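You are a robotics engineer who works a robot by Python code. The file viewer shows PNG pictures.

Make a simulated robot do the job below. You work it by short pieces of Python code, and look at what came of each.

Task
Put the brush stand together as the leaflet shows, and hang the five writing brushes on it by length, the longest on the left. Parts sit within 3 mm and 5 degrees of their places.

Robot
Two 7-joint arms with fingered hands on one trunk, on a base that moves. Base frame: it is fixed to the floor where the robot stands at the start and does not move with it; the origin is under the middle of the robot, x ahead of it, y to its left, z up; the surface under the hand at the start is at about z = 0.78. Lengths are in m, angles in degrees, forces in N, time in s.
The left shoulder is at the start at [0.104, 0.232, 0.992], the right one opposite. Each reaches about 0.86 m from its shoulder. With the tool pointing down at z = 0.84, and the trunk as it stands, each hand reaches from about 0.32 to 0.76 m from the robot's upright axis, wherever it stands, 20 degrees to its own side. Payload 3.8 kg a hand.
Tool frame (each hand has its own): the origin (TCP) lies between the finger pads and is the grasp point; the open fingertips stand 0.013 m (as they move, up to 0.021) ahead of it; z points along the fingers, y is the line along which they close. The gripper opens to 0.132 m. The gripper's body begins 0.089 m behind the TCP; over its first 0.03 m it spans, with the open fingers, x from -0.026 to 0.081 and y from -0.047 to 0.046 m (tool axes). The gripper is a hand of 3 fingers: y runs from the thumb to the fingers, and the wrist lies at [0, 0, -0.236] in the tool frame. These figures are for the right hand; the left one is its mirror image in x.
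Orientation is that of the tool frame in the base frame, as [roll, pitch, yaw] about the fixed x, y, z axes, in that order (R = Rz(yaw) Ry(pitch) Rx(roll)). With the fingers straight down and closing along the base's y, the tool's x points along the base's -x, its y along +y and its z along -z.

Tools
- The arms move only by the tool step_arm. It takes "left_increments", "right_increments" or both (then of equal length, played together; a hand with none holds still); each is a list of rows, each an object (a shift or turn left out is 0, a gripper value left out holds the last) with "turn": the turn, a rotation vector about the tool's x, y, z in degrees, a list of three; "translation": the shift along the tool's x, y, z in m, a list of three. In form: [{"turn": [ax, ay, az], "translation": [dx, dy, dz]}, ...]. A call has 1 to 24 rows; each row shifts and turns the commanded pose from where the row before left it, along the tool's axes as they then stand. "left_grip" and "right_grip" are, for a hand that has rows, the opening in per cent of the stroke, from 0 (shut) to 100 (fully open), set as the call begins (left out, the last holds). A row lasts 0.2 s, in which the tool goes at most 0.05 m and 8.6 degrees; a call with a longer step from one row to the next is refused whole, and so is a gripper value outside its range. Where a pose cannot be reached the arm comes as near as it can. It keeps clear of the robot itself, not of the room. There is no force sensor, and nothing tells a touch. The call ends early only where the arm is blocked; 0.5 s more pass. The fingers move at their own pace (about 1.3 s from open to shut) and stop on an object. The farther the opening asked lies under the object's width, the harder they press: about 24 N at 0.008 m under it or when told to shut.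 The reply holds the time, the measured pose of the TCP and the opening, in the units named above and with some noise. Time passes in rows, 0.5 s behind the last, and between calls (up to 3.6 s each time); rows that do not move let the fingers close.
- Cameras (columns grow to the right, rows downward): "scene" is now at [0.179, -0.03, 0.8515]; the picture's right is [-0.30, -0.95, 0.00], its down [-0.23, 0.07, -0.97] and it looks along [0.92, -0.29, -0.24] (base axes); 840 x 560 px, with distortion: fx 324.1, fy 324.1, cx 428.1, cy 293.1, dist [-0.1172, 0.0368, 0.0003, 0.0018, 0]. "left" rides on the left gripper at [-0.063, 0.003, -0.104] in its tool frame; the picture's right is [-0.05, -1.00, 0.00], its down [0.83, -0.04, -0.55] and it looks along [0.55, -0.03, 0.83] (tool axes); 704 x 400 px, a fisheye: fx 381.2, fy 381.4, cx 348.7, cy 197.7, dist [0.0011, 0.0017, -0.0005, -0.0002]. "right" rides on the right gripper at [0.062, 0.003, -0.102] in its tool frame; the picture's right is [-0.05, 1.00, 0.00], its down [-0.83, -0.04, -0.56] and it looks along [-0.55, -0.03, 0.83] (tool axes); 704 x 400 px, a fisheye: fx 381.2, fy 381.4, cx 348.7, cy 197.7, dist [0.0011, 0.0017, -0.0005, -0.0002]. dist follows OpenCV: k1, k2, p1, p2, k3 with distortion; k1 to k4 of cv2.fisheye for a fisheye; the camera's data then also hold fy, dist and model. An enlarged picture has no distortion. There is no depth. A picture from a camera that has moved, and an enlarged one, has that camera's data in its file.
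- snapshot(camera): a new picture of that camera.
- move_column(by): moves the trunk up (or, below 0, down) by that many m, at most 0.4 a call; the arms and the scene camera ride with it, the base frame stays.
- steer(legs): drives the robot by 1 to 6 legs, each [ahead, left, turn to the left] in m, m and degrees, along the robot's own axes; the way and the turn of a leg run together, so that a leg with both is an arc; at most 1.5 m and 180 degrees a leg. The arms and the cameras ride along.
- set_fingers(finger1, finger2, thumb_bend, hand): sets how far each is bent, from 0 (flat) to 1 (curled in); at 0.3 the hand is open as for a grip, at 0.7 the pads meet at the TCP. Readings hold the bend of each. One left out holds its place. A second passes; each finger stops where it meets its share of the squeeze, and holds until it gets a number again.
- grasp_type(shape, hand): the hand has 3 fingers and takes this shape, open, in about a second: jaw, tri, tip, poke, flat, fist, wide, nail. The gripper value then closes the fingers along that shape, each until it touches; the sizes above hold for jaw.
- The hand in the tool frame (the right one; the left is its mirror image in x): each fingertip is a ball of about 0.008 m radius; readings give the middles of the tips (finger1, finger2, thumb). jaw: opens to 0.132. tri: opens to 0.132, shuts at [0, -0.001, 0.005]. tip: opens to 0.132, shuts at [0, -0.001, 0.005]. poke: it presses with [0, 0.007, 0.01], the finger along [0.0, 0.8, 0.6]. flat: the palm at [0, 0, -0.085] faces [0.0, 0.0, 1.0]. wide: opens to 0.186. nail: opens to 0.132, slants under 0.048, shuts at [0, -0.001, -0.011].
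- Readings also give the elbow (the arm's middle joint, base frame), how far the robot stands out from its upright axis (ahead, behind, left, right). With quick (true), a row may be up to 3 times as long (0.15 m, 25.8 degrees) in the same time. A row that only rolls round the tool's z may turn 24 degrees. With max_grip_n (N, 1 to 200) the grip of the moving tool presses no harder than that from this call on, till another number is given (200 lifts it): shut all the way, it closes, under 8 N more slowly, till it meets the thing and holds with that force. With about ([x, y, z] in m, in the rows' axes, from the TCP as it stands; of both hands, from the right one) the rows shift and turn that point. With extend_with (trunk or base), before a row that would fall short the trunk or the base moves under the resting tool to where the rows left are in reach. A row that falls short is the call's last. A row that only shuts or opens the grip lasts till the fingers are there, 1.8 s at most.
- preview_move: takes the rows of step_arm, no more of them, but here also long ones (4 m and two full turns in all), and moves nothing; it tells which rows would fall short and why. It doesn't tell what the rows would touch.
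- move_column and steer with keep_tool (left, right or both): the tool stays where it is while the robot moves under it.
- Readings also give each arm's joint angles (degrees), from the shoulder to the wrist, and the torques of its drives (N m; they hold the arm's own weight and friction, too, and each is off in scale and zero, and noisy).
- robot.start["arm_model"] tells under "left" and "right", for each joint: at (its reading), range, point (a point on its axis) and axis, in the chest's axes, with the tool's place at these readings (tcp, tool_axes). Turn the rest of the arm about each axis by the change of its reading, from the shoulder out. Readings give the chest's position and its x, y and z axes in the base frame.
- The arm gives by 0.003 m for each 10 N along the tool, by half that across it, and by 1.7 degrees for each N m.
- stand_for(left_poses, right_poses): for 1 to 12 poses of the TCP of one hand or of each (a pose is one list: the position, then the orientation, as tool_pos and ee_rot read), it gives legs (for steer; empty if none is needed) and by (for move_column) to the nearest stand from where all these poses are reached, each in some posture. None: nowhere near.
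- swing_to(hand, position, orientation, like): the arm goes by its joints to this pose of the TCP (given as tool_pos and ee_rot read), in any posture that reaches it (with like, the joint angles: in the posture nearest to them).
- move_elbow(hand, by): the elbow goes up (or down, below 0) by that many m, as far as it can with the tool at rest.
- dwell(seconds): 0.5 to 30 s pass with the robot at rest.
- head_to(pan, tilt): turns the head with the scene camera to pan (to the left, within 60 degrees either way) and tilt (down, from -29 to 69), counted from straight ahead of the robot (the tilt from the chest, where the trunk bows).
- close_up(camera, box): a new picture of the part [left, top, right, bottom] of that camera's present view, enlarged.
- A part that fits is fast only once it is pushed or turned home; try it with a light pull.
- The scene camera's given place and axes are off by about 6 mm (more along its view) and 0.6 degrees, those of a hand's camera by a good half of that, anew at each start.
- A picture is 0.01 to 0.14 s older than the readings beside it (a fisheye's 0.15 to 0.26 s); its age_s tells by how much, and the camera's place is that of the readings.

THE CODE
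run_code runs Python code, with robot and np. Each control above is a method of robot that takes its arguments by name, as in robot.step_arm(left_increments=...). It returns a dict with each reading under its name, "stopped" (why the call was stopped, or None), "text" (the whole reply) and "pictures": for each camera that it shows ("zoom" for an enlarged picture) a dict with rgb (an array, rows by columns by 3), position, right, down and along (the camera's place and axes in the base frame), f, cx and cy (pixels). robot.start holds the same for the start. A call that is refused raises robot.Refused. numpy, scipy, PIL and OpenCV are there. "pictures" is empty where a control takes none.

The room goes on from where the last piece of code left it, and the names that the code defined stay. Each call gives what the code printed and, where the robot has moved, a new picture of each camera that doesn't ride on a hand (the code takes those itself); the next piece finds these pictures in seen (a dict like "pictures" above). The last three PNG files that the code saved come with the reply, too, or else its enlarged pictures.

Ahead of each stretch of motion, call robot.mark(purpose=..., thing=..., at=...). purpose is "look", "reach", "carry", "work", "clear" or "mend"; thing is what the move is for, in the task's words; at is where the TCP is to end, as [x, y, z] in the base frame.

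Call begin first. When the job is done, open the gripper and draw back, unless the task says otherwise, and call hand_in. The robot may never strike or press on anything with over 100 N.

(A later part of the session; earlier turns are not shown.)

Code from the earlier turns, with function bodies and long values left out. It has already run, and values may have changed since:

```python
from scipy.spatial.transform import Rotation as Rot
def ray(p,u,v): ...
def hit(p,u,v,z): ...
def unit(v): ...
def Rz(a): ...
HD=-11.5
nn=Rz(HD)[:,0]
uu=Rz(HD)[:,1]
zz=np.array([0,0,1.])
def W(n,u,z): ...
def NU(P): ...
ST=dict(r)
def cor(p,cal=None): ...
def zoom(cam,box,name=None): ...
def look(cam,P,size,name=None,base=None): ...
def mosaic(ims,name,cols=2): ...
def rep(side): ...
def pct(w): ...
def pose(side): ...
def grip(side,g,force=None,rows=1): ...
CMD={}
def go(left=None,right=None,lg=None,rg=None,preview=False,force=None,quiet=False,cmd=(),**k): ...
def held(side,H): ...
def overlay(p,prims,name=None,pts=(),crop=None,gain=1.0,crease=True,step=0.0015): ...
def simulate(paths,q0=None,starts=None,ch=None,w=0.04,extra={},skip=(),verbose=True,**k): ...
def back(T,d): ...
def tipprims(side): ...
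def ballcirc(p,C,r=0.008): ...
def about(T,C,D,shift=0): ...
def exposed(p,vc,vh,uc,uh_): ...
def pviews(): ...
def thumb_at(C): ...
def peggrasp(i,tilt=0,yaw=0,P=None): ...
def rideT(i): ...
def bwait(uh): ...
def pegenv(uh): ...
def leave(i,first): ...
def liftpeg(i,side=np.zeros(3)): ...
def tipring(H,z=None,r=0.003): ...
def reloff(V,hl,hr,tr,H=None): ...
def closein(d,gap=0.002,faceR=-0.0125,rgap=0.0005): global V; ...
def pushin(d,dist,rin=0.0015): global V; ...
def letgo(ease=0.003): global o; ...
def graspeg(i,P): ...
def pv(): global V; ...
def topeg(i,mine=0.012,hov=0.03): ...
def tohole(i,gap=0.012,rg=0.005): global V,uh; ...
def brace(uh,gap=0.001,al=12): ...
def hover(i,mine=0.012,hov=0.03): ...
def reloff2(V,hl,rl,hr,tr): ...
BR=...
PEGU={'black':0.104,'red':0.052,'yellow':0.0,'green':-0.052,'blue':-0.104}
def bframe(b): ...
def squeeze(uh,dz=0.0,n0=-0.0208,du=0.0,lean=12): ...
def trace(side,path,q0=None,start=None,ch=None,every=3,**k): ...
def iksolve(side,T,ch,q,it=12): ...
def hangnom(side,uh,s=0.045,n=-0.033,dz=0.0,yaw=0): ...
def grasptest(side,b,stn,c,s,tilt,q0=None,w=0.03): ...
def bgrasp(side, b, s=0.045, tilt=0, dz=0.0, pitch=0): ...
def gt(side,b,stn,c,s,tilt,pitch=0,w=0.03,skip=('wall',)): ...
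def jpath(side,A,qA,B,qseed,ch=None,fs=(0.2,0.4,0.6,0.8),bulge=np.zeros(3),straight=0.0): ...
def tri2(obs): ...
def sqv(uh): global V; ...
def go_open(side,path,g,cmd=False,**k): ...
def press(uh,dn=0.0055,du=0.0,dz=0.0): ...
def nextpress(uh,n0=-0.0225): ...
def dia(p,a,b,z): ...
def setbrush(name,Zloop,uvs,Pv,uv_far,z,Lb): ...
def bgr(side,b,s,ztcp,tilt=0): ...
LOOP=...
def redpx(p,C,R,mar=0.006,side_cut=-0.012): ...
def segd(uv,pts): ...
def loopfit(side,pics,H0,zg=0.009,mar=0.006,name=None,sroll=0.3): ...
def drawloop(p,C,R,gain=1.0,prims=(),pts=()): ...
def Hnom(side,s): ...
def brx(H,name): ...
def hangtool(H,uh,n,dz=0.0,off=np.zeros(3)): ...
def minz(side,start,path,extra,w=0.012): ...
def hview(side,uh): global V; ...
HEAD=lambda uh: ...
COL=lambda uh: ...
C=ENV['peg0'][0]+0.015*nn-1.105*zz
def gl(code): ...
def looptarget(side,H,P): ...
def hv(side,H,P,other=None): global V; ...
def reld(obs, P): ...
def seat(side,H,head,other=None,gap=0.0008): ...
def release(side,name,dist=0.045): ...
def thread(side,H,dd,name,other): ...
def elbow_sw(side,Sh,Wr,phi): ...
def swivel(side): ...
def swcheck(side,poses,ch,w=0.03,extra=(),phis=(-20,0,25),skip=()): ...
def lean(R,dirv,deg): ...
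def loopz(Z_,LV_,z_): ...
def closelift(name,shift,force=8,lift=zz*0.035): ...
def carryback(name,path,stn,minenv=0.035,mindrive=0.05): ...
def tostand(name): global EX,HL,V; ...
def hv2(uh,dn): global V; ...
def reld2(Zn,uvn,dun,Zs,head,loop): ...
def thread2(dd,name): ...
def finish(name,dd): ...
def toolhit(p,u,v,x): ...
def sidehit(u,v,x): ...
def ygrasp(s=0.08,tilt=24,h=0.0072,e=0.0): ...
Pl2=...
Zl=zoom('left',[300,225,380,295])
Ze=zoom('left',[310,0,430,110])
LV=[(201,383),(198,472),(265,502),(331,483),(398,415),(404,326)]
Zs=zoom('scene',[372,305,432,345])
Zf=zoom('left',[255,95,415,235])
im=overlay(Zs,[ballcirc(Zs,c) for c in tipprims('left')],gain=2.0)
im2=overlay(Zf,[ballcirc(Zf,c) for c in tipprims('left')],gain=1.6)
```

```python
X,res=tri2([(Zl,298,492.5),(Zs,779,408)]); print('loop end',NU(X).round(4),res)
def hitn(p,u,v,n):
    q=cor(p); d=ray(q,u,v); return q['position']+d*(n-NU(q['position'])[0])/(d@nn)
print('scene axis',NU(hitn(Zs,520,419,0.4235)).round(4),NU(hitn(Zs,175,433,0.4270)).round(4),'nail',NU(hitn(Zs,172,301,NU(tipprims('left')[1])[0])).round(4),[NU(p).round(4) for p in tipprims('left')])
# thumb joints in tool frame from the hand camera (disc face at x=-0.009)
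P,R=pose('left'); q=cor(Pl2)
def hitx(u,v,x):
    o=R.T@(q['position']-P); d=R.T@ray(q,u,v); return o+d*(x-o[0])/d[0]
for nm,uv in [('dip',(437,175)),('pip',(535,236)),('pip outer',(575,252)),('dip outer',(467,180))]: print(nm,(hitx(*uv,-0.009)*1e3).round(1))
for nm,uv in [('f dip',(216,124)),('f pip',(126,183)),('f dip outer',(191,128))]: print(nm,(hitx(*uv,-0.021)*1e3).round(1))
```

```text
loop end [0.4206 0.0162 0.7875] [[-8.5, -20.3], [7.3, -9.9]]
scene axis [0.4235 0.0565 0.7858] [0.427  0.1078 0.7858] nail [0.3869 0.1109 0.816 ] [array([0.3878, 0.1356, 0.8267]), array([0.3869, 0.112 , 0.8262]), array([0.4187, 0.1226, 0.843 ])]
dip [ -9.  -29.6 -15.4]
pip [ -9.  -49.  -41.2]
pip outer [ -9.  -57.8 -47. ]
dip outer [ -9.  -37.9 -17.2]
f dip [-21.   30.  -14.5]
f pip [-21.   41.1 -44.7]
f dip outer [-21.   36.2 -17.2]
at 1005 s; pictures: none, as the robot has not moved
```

```python
ax_=unit(W(0.4221,0.0112,0)-W(0.4313,0.1705,0)); E_=W(0.4222,0.0135,0.786)
BR['yellow']=(E_-ax_*(0.0285+0.2),E_-ax_*0.0285)
Gy=ygrasp(0.08,24,0.009,e=0.002); print(NU(Gy[0]).round(4))
robot.mark(purpose='reach',thing='yellow brush',at=Gy[0].tolist())
go(left=[back(Gy,0.005)],lg=pct(0.011),v=0.008)
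def vy():
    global Zs,Zf
    Zs=zoom('scene',[372,310,432,350]); Zf=zoom('left',[255,80,455,280])
    mosaic([overlay(Zs,[ballcirc(Zs,c) for c in tipprims('left')],gain=2.0),overlay(Zf,[],gain=1.6)],'m.png',2); print([NU(p).round(4) for p in tipprims('left')],ST['left_fingertips'])
vy()
```

```text
[0.4211 0.1222 0.7977]
left tcp nuz [0.4209 0.1212 0.8001] z [ 0.405 -0.02  -0.914] x [-0.06  -0.998 -0.005] w 0.0107 q [91.8, 74.5, -71.7, 72.3, 71.0, -68.2, -114.0] elb [0.164 0.375 1.071]
   err mm [ 1.8 -1.2 -2.1] deg [ 0.28  0.05 -0.15] tq [13.79, 8.14, 5.94, -0.27, -0.41, 0.2, 0.01] t 1006.6
[array([0.4109, 0.1336, 0.7896]), array([0.4102, 0.11  , 0.7898]), array([0.4364, 0.1205, 0.8026])] [[-0.0117, 0.0141, 0.0053], [0.0119, 0.0133, 0.0053], [-0.0002, -0.0152, 0.0041]]
at 1007 s; pictures: scene, m.png
```

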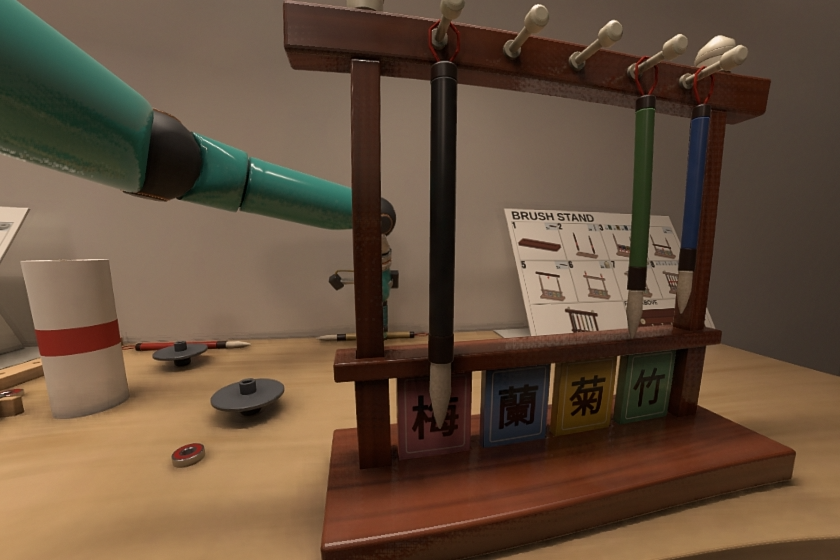

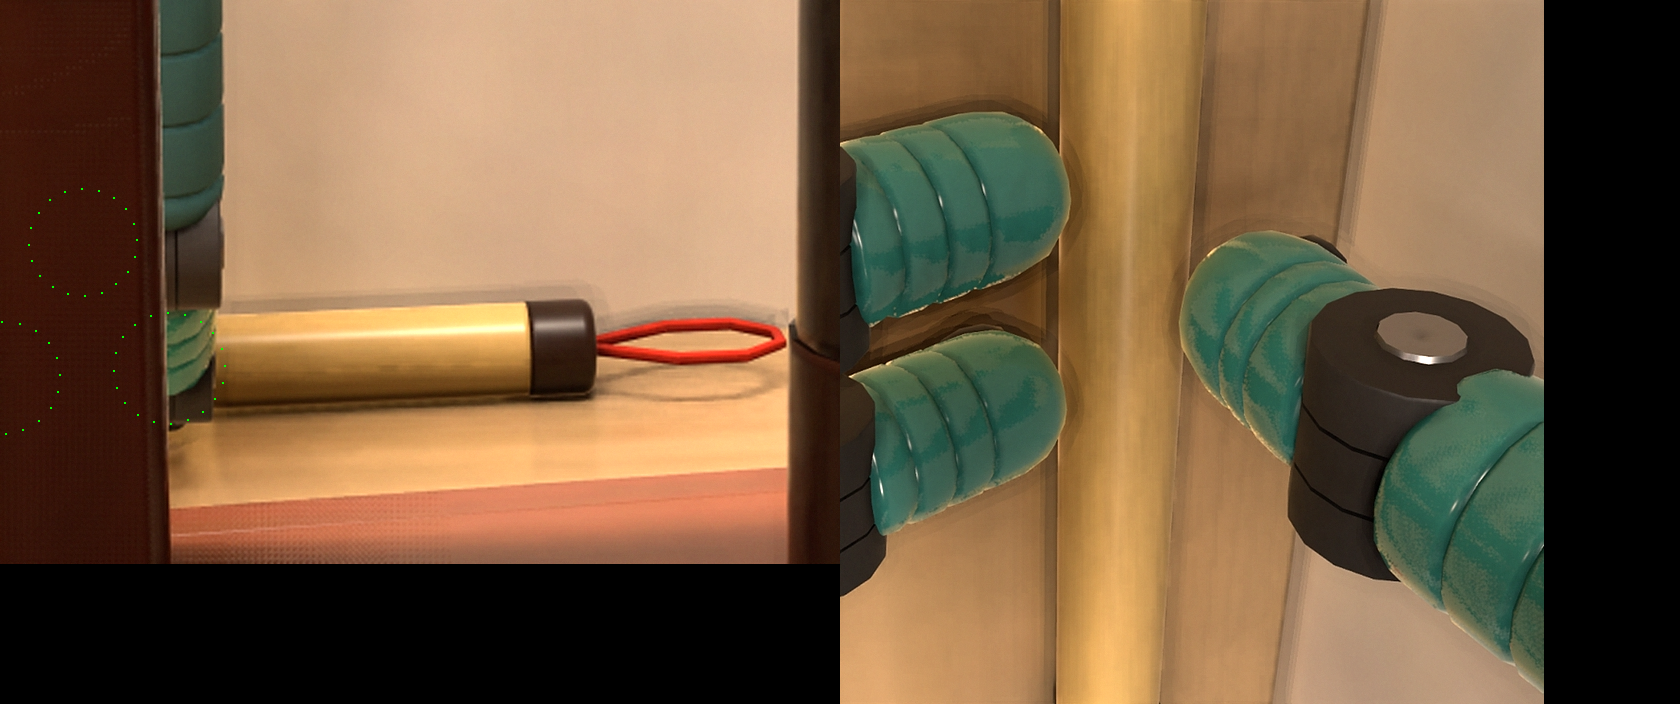

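```python
a1=NU(hitn(Zs,520,348,0.4235)); a2=NU(hitn(Zs,225,360,0.4265)); nl=NU(hitn(Zs,172,431,0.4075)); print(a1.round(4),a2.round(4),nl.round(4),'nail over table mm',(nl[2]-(a2[2]-0.007))*1e3)
q=cor(Zf); print('dia',dia(Zf,(1059-840,320),(1187-840,320),0.786),dia(Zf,(1057-840,690),(1161-840,690),0.786))
Ps=[pose('left')[0]]
print(NU(CMD['left'][0]))
```

```text
[0.4235 0.0566 0.786 ] [0.4265 0.1005 0.786 ] [0.4075 0.11   0.7812] nail over table mm 2.246206023344799
dia (np.float64(0.013843844994045292), array([0.4283, 0.1124, 0.786 ])) (np.float64(0.013783512782983487), array([0.425 , 0.0563, 0.786 ]))
[0.419  0.1224 0.8023]
at 1007 s; pictures: none, as the robot has not moved
```

```python
Lc=CMD['left']; go(left=[back(Lc,-0.0025)],cmd=True,v=0.003,quiet=True)
grip('left',0,force=5); rep('left'); vy()
```

```text
left width 0.005 [[-0.012, 0.01, 0.0053], [0.0114, 0.0099, 0.0044], [-0.0003, -0.0108, 0.0038]] [0.69, 0.69, 0.69]
left tcp nuz [0.4205 0.1214 0.8008] z [ 0.407 -0.02  -0.913] x [-0.06  -0.998 -0.005] w 0.005 q [91.7, 74.3, -71.7, 72.0, 70.9, -68.0, -114.1] elb [0.166 0.372 1.07 ]
[array([0.4142, 0.1339, 0.792 ]), array([0.4126, 0.1105, 0.7927]), array([0.4319, 0.121 , 0.8017])] [[-0.012, 0.01, 0.0053], [0.0114, 0.0099, 0.0044], [-0.0003, -0.0108, 0.0038]]
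at 1009 s; pictures: scene, m.png
```

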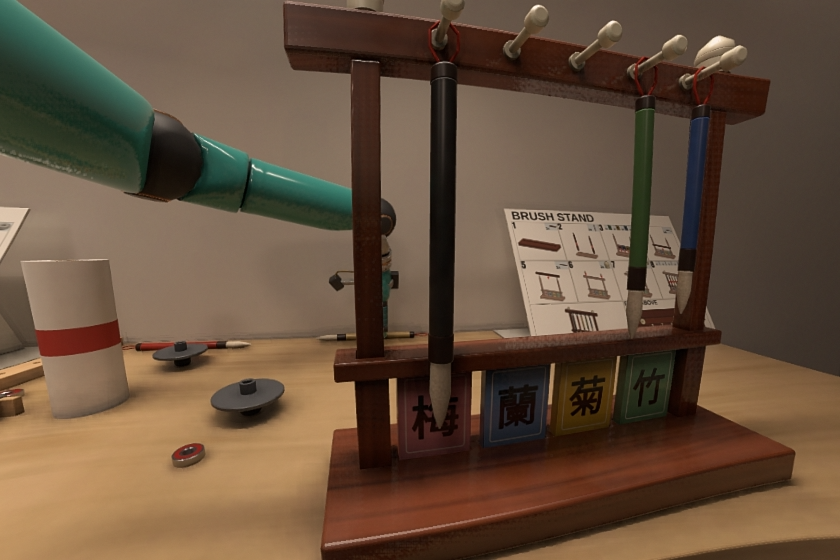

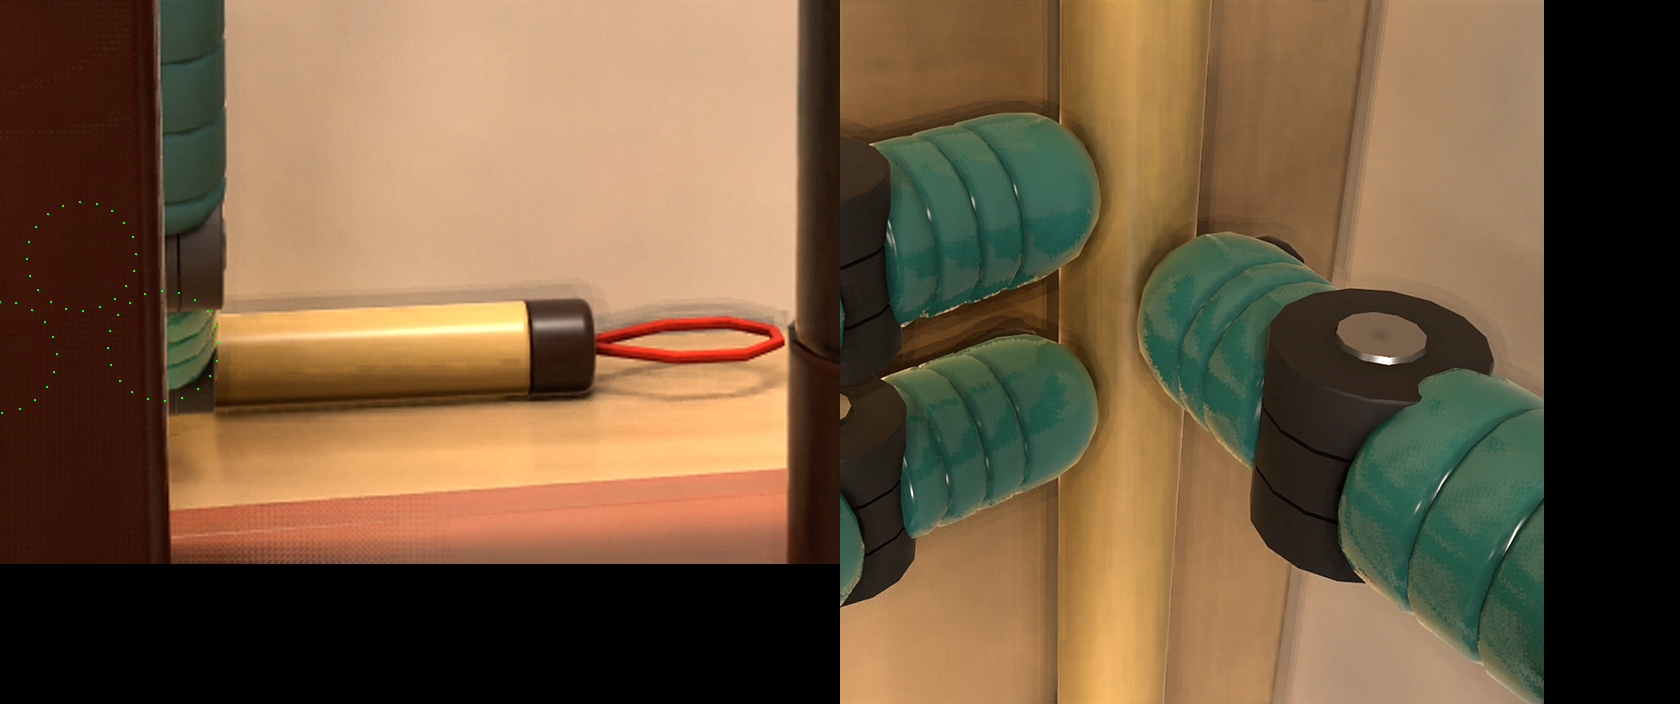

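```python
Lc=CMD['left']; dr=-unit(np.cross(zz,ax_)); dr=dr if dr@nn<0 else -dr
T1=(Lc[0]+dr*0.035-zz*0.0006,Lc[1])
robot.mark(purpose='carry',thing='yellow brush (slide it away from the wall to get a firm grip)',at=T1[0].tolist())
go(left=[T1],cmd=True,v=0.007); print(ST['left_fingertips'])
Zs=zoom('scene',[372,315,432,355]); Zf=zoom('left',[235,60,495,320])
mosaic([overlay(Zs,[],gain=2.0),overlay(Zf,[],gain=1.6)],'m.png',2)
```

```text
left tcp nuz [0.3876 0.1236 0.8   ] z [ 0.412 -0.022 -0.911] x [-0.059 -0.998 -0.003] w 0.005 q [90.6, 77.9, -71.5, 82.7, 68.6, -69.7, -106.5] elb [0.165 0.391 1.077]
   err mm [ 2.5 -0.7  0.6] deg [ 0.14 -0.35 -0.09] tq [10.17, 6.24, 4.72, 0.03, 0.28, -0.12, 0.04] t 1010.5
[[-0.0121, 0.0075, 0.0047], [0.0115, 0.0082, 0.0036], [-0.0005, -0.008, 0.0031]]
at 1011 s; pictures: scene, m.png
```

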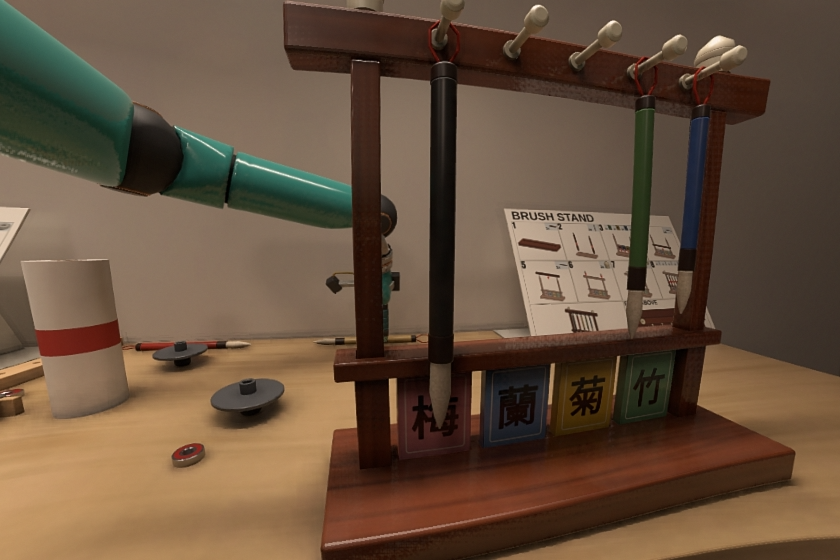

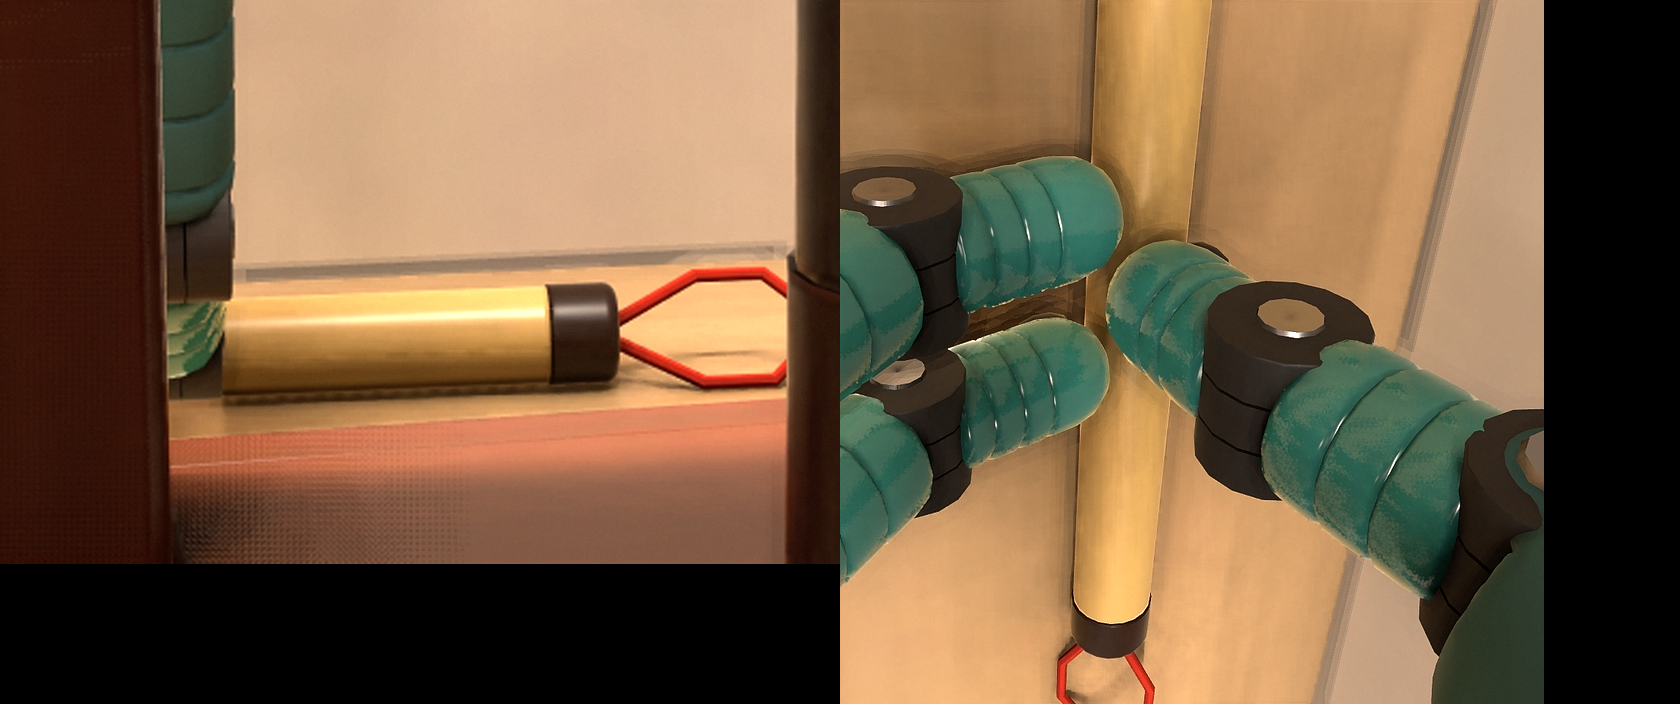

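```python
def shaft(Z,pairs,z=0.786):
    out=[]
    for a,b in pairs:
        q=cor(Z); m=unit(unit(ray(q,*a))+unit(ray(q,*b))); X=q['position']+m*(z-q['position'][2])/m[2]; out.append(X); print('centre',NU(X).round(4),'dia',dia(Z,a,b,z)[0].round(4))
    return out
Sx=shaft(Zf,[((1098-840,10),(1212-840,10)),((1073-840,590),(1152-840,590))])
print('edge',[NU(hit(cor(Zf),*p,0.779)).round(4) for p in [(1473-840,10),(1316-840,690)]])
P,R=pose('left'); q=cor(Zf)
print('brush in tool',[(R.T@(X-P)*1e3).round(1) for X in Sx],NU(P),NU(CMD['left'][0]))
```

```text
centre [0.402  0.1552 0.786 ] dia 0.0141
centre [0.3941 0.0543 0.786 ] dia 0.0144
edge [array([0.4596, 0.1477, 0.779 ]), array([ 0.4511, -0.0155,  0.779 ])]
brush in tool [array([-32.3,  -5.6,  18. ]), array([68.9, -4. , 17. ])] [0.3876 0.1236 0.8   ] [0.3851 0.1243 0.7994]
at 1011 s; pictures: none, as the robot has not moved
```

```python
ax_=unit(Sx[1]-Sx[0]); B_=Sx[1]+ax_*((Sx[1]@uu-C@uu-0.0425)/-(ax_@uu)); BR['yellow']=(B_-ax_*0.2,B_); print([NU(p).round(4) for p in BR['yellow']])
Gy2=ygrasp(0.08,4,0.0052,e=0.0016); print(NU(Gy2[0]).round(4))
pl=[ygrasp(0.08,15,0.0145,e=0.003),ygrasp(0.08,5,0.0125,e=0.0016),Gy2]
s=simulate({'left':pl},w=0.018,skip=('wall',))
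print('knuckle to wall mm',[round(1e3*(0.4583-NU(T[0]+T[1]@np.array([0,-0.049,-0.0412]))[0]-0.0105),1) for T in pl])
if s['err']<0.001 and s['env'][0]>0.03:
    robot.mark(purpose='reach',thing='yellow brush (firm grip, now clear of the wall)',at=Gy2[0].tolist())
    go(left=pl,lg=pct(0.018),v=0.005,w=4.0)
    Zs=zoom('scene',[372,315,432,355]); Zf=zoom('left',[235,60,495,320])
    mosaic([overlay(Zs,[],gain=2.0),overlay(Zf,[],gain=1.6)],'m.png',2); print(ST['left_fingertips'])
```

```text
[array([0.4087, 0.2419, 0.786 ]), array([0.3932, 0.0425, 0.786 ])]
[0.3971 0.1224 0.7958]
n 5 ikerr 0.0 env (np.float64(0.066), 'left', 'upper', 'roll', 0) self (np.float64(0.348), 'upper', 'upper', 4) margin {'left': (34, 6)} {'left': ([95.0, 67.0, -69.0, 51.0, 89.0, -81.0, -134.0], [0.17, 0.33, 1.06])}
knuckle to wall mm [np.float64(19.7), np.float64(6.4), np.float64(4.8)]
left tcp nuz [0.3961 0.1226 0.7991] z [ 0.067 -0.011 -0.998] x [-0.074 -0.997  0.006] w 0.0183 q [94.8, 66.4, -69.0, 49.9, 89.6, -81.0, -134.8] elb [0.168 0.328 1.063]
   err mm [-1.1  0.1  3.3] deg [-0.35  0.16  0.19] tq [10.07, 4.46, 2.98, 0.61, 0.76, -0.62, -0.03] t 1012.4
[[-0.0117, 0.0163, 0.0051], [0.0116, 0.0175, 0.0056], [0.0, -0.0177, 0.004]]
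at 1012 s; pictures: scene, m.png
```

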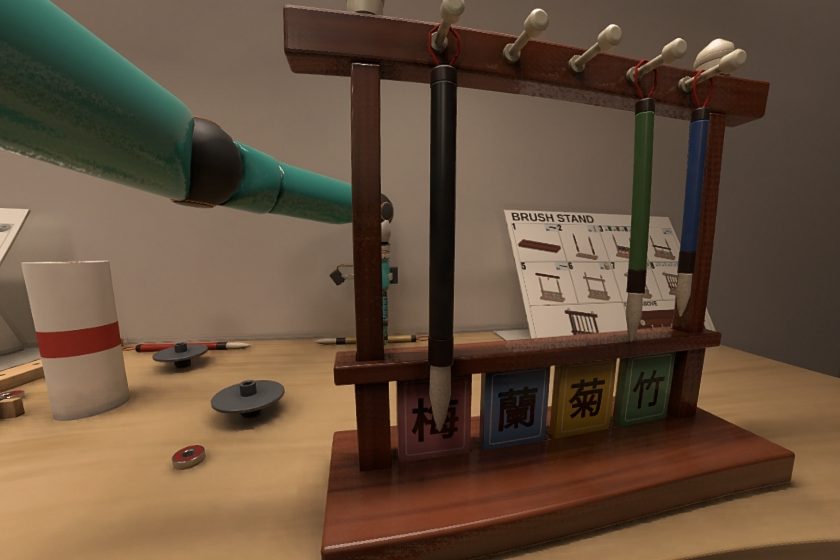

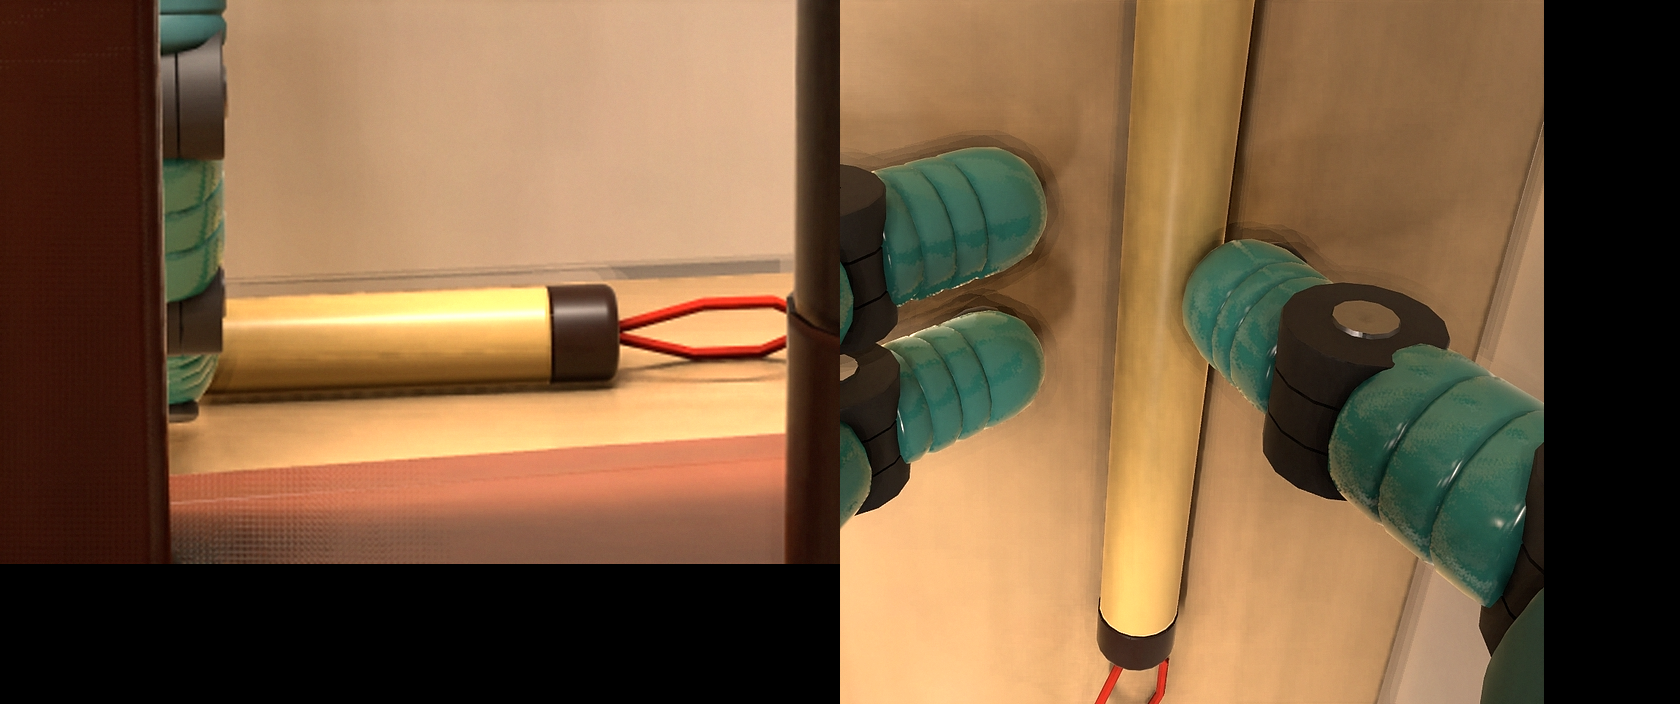

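```python
Sx=shaft(Zf,[((1137-840,10),(1254-840,10)),((1101-840,590),(1179-840,590))])
Ed=[hit(cor(Zf),*p,0.779) for p in [(1540-840,135),(1382-840,690)]]; print('edge',[NU(p).round(4) for p in Ed])
P,R=pose('left'); q=cor(Zf)
print('brush in tool',[(R.T@(X-P)*1e3).round(1) for X in Sx],NU(P),NU(CMD['left'][0]))
def hitz(Z,u,v,z):
    P,R=pose('left'); q=cor(Z); o=R.T@(q['position']-P); d=R.T@ray(q,u,v); return o+d*(z-o[2])/d[2]
print('pads',[(hitz(Zf,u-840,v,0.005)*1e3).round(1) for u,v in [(1046,205),(1044,368),(1183,305)]])
print('nail',NU(hitn(Zs,176,421,0.378)).round(4),'axis',NU(hitn(Zs,520,335,0.399)).round(4))
```

```text
centre [0.4097 0.1551 0.786 ] dia 0.0139
centre [0.401  0.0563 0.786 ] dia 0.0139
edge [array([0.4593, 0.1349, 0.779 ]), array([0.4521, 0.0133, 0.779 ])]
brush in tool [array([-33.5, -10.3,  13.6]), array([65.6, -8.9, 14.1])] [0.3961 0.1226 0.7991] [0.3971 0.1224 0.7958]
pads [array([-11.3,   6.9,   5. ]), array([13. ,  7.2,  5. ]), array([  2. , -11.2,   5. ])]
nail [0.378  0.1117 0.7836] axis [0.399  0.0603 0.7867]
at 1012 s; pictures: none, as the robot has not moved
```

```python
D_=Rot.from_rotvec(-Rz(HD)@np.radians([0.14,-0.35,-0.09])).as_matrix()
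CMD['left']=(T1[0]+D_@(Gy2[0]-W(0.3876,0.1236,0.8)),D_@Gy2[1]); print(NU(CMD['left'][0]).round(4))
ax_=unit(Sx[1]-Sx[0]); B_=Sx[1]+ax_*((NU(Sx[1])[1]-0.0425)/-(ax_@uu)); BR['yellow']=(B_-ax_*0.2,B_); print([NU(p).round(4) for p in BR['yellow']])
Gy3=ygrasp(0.08,8,0.006,e=0.0024); print(NU(Gy3[0]).round(4))
Lc=CMD['left']; pl=[(Lc[0]+zz*0.007+nn*0.001,Lc[1]),back(Gy3,0.004)]
print('knuckle to wall mm',[round(1e3*(0.4586-NU(T[0]+T[1]@np.array([0,-0.0475,-0.0412]))[0]-0.0105),1) for T in pl+[Gy3]])
robot.mark(purpose='mend',thing='yellow brush (it rolled off centre under the thumb)',at=Gy3[0].tolist())
go(left=pl,lg=pct(0.0145),cmd=True,v=0.004,w=2.0)
Zs=zoom('scene',[372,315,432,355]); Zf=zoom('left',[235,60,495,320])
mosaic([overlay(Zs,[],gain=2.0),overlay(Zf,[],gain=1.6)],'m.png',2); print(ST['left_fingertips'])
```

```text
[0.3946 0.1232 0.7951]
[array([0.4173, 0.2417, 0.786 ]), array([0.3997, 0.0425, 0.786 ])]
[0.4029 0.1225 0.7963]
knuckle to wall mm [np.float64(7.8), np.float64(4.6), np.float64(4.0)]
left tcp nuz [0.402  0.1217 0.7993] z [ 0.137 -0.012 -0.99 ] x [-0.091 -0.996 -0.001] w 0.0142 q [94.2, 68.3, -69.4, 54.8, 86.4, -78.0, -132.2] elb [0.164 0.337 1.068]
   err mm [-0.4 -0.8 -0.9] deg [ 0.05  0.09 -0.16] tq [14.57, 8.31, 5.01, -0.11, -0.12, 0.15, 0.03] t 1013.8
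[[-0.0116, 0.0159, 0.0041], [0.0126, 0.0149, 0.0047], [0.0005, -0.0169, 0.0043]]
at 1014 s; pictures: scene, m.png
```

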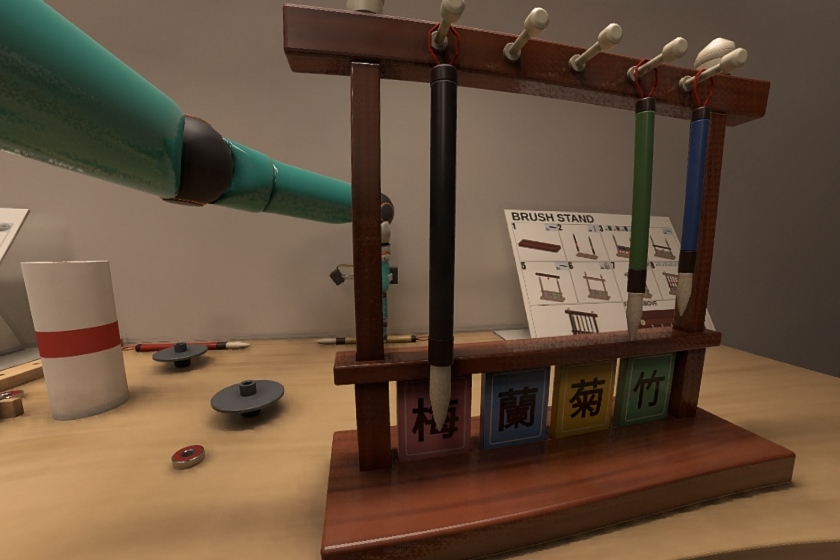

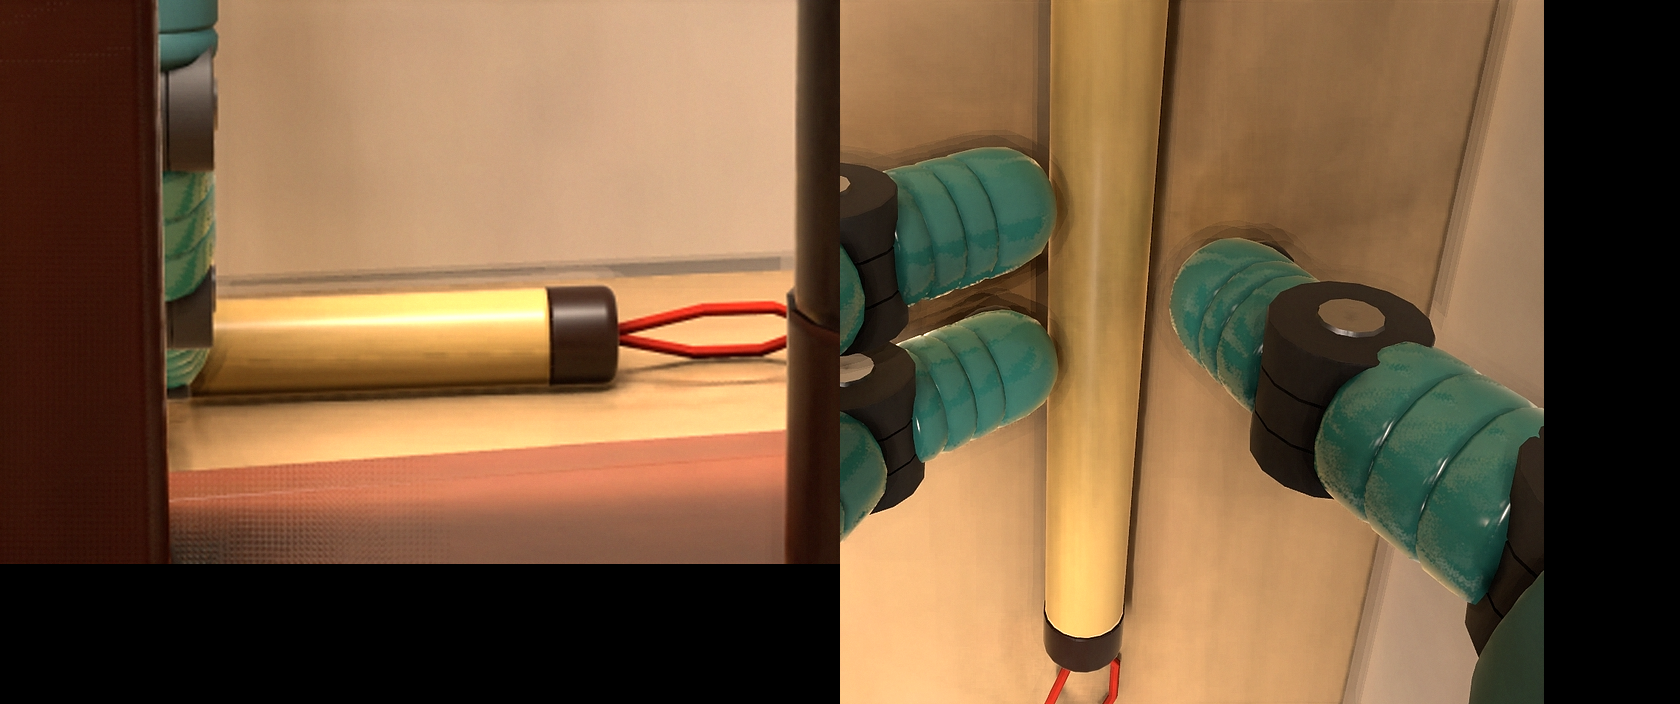

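```python
Sx=shaft(Zf,[((1051-840,10),(1168-840,10)),((1046-840,590),(1123-840,590))]); P,R=pose('left')
bt=[R.T@(X-P) for X in Sx]; print((np.array(bt)*1e3).round(1))
nl=NU(hitn(Zs,178,398,NU(tipprims('left')[1])[0]-0.001)); a1=NU(hitn(Zs,520,337,NU(Sx[1])[0])); gap=nl[2]-(a1[2]-0.007); print(nl.round(4),a1.round(4),gap)
ey=(bt[0][1]*2+bt[1][1])/3+0.0021; Lc=CMD['left']; dz=min(gap-0.0005,0.005); print(ey,dz)
go(left=[(Lc[0]+Lc[1][:,1]*ey*0.8-zz*0.001,Lc[1]),(Lc[0]+(Lc[1][:,1]*ey)*np.array([1,1,0])-zz*dz+nn*dz*0.14,Lc[1])],cmd=True,v=0.003)
Zs=zoom('scene',[372,315,432,355]); Zf=zoom('left',[235,60,495,320])
mosaic([overlay(Zs,[],gain=2.0),overlay(Zf,[],gain=1.6)],'m.png',2); print(ST['left_fingertips'])
```

```text
centre [0.4069 0.1544 0.786 ] dia 0.0139
centre [0.3969 0.0568 0.786 ] dia 0.0136
[[-33.   -0.1  13.5]
 [ 65.2   1.   13.2]]
[0.3858 0.1108 0.7843] [0.3969 0.0607 0.7867] 0.004531839837029872
0.002383777492216244 0.004031839837029871
left tcp nuz [0.4008 0.1216 0.7975] z [ 0.137 -0.011 -0.99 ] x [-0.091 -0.996 -0.002] w 0.0142 q [93.8, 68.4, -69.4, 55.5, 86.3, -77.6, -131.6] elb [0.166 0.341 1.064]
   err mm [ 0.2 -1.2  1.4] deg [ 0.1   0.07 -0.17] tq [13.97, 8.07, 4.88, 0.0, -0.05, 0.15, 0.05] t 1014.5
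[[-0.0116, 0.0159, 0.0041], [0.0126, 0.0149, 0.0047], [0.0005, -0.0169, 0.0043]]
at 1015 s; pictures: scene, m.png
```

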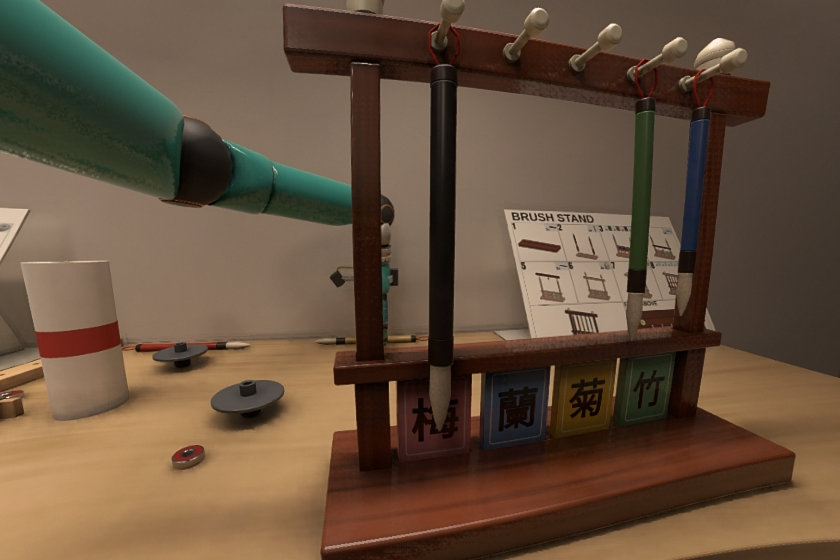

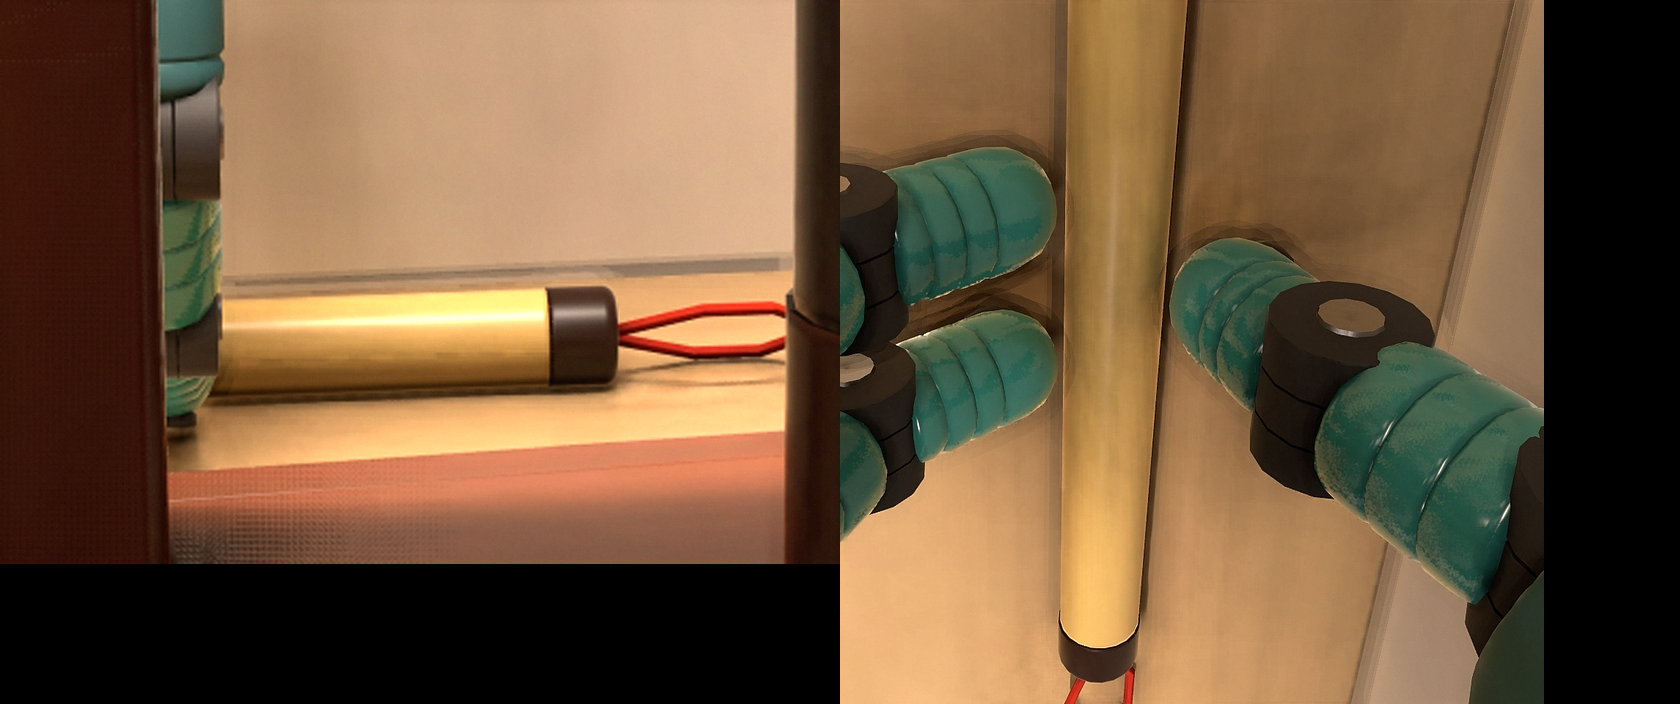

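```python
robot.mark(purpose='reach',thing='yellow brush',at=CMD['left'][0].tolist())
Lc=CMD['left']; go(left=[(Lc[0]-zz*0.0009,Lc[1])],cmd=True,v=0.003,quiet=True)
grip('left',0,force=8); ft=np.array(ST['left_fingertips']); half=((ft[0,1]+ft[1,1])/2-ft[2,1])/2; print(half)
if half>0.0125:
    robot.mark(purpose='carry',thing='yellow brush',at=hangnom('left',PEGU['yellow'],0.09)[0].tolist())
    Lc=CMD['left']; go(left=[(Lc[0]+zz*0.025-nn*0.012,Lc[1])],cmd=True,v=0.008); print(ST['left_fingertips'])
Zl=look('left',held('left',Hnom('left',0.08))[0],0.045); HL=loopfit('left',[Zl],Hnom('left',0.08),zg=0.010); EX={'left':brx(HL,'yellow')}
Zf=zoom('left',[235,60,495,320]); mosaic([drawloop(Zl,*held('left',HL),gain=1.4),overlay(Zf,[],gain=1.6)],'m.png',2)
```

```text
left width 0.0098 [[-0.0121, 0.0113, 0.0051], [0.0121, 0.013, 0.0059], [-0.001, -0.0125, 0.0041]] [0.67, 0.67, 0.67]
0.012325
left n [516] loop in tool mm [95.16 -1.54  7.47] axis y,z deg [-0.35 -0.86] roll deg -39.7 rms 0.99 [-1.  -0.9 -0.5 -2.3]
at 1016 s; pictures: scene, m.png
```

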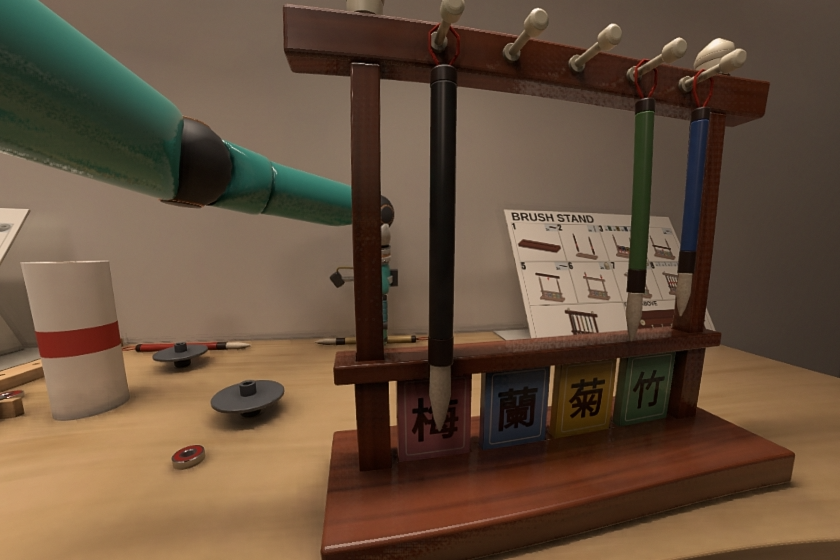

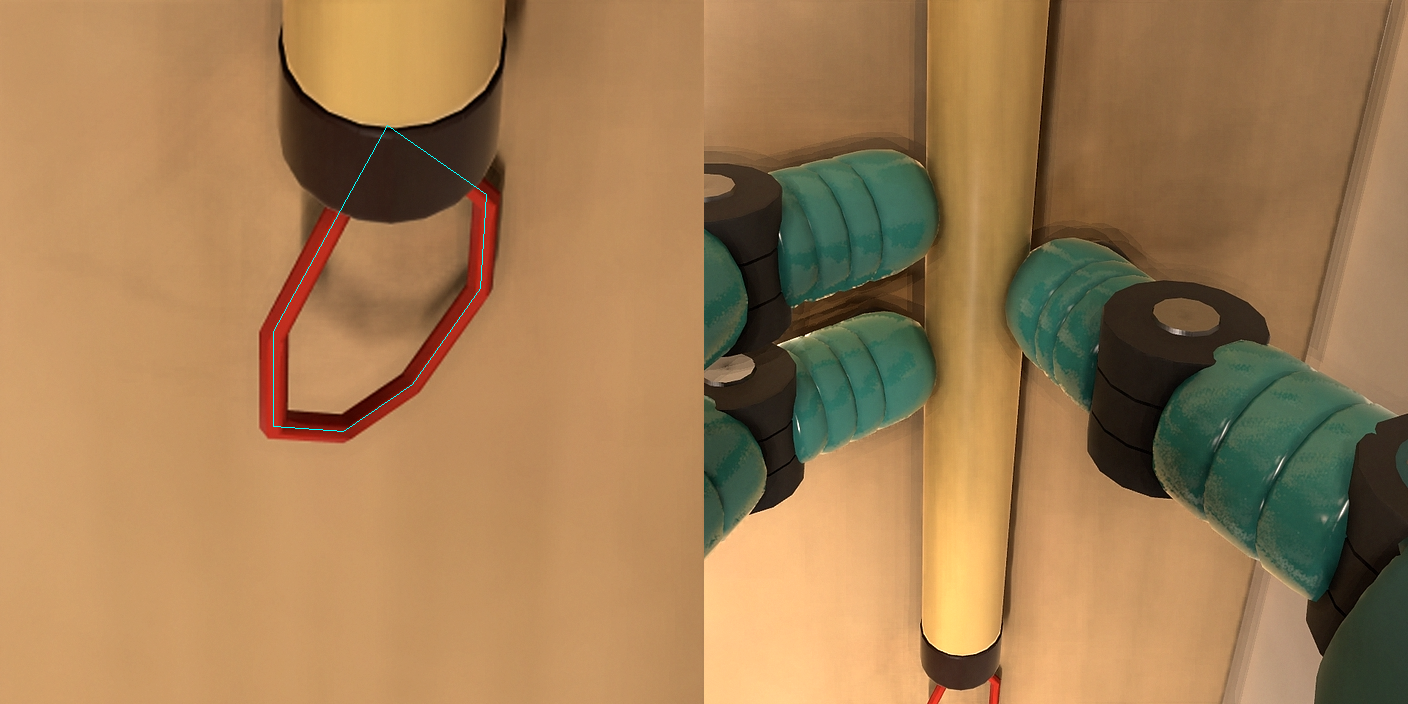

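```python
Lc=CMD['left']; dr=unit(Lc[1][:,1]*np.array([1,1,0]))
pl=[(Lc[0]+dr*0.003+zz*0.0005,Lc[1]),(Lc[0]+dr*0.0066+zz*0.0023,Lc[1]),(Lc[0]+dr*0.0098+zz*0.0035,Lc[1])]
robot.mark(purpose='mend',thing='yellow brush (roll its loop flat)',at=pl[-1][0].tolist())
go_open('left',pl,pct(0.0150),cmd=True,v=0.002)
Zs=zoom('scene',[372,315,432,355]); Zf=zoom('left',[205,70,485,350])
mosaic([overlay(Zs,[],gain=2.0),overlay(Zf,[],gain=1.6)],'m.png',2); print(ST['left_fingertips'])
```

```text
left tcp nuz [0.3926 0.1224 0.7982] z [ 0.139 -0.01  -0.99 ] x [-0.09  -0.996 -0.002] w 0.0141 q [93.2, 70.2, -69.1, 59.9, 86.1, -77.7, -129.0] elb [0.169 0.35  1.068]
   err mm [ 1.8 -1.3 -0.6] t 1018.5
[[-0.0125, 0.0151, 0.005], [0.012, 0.0155, 0.005], [-0.0003, -0.0153, 0.0036]]
at 1019 s; pictures: scene, m.png
```

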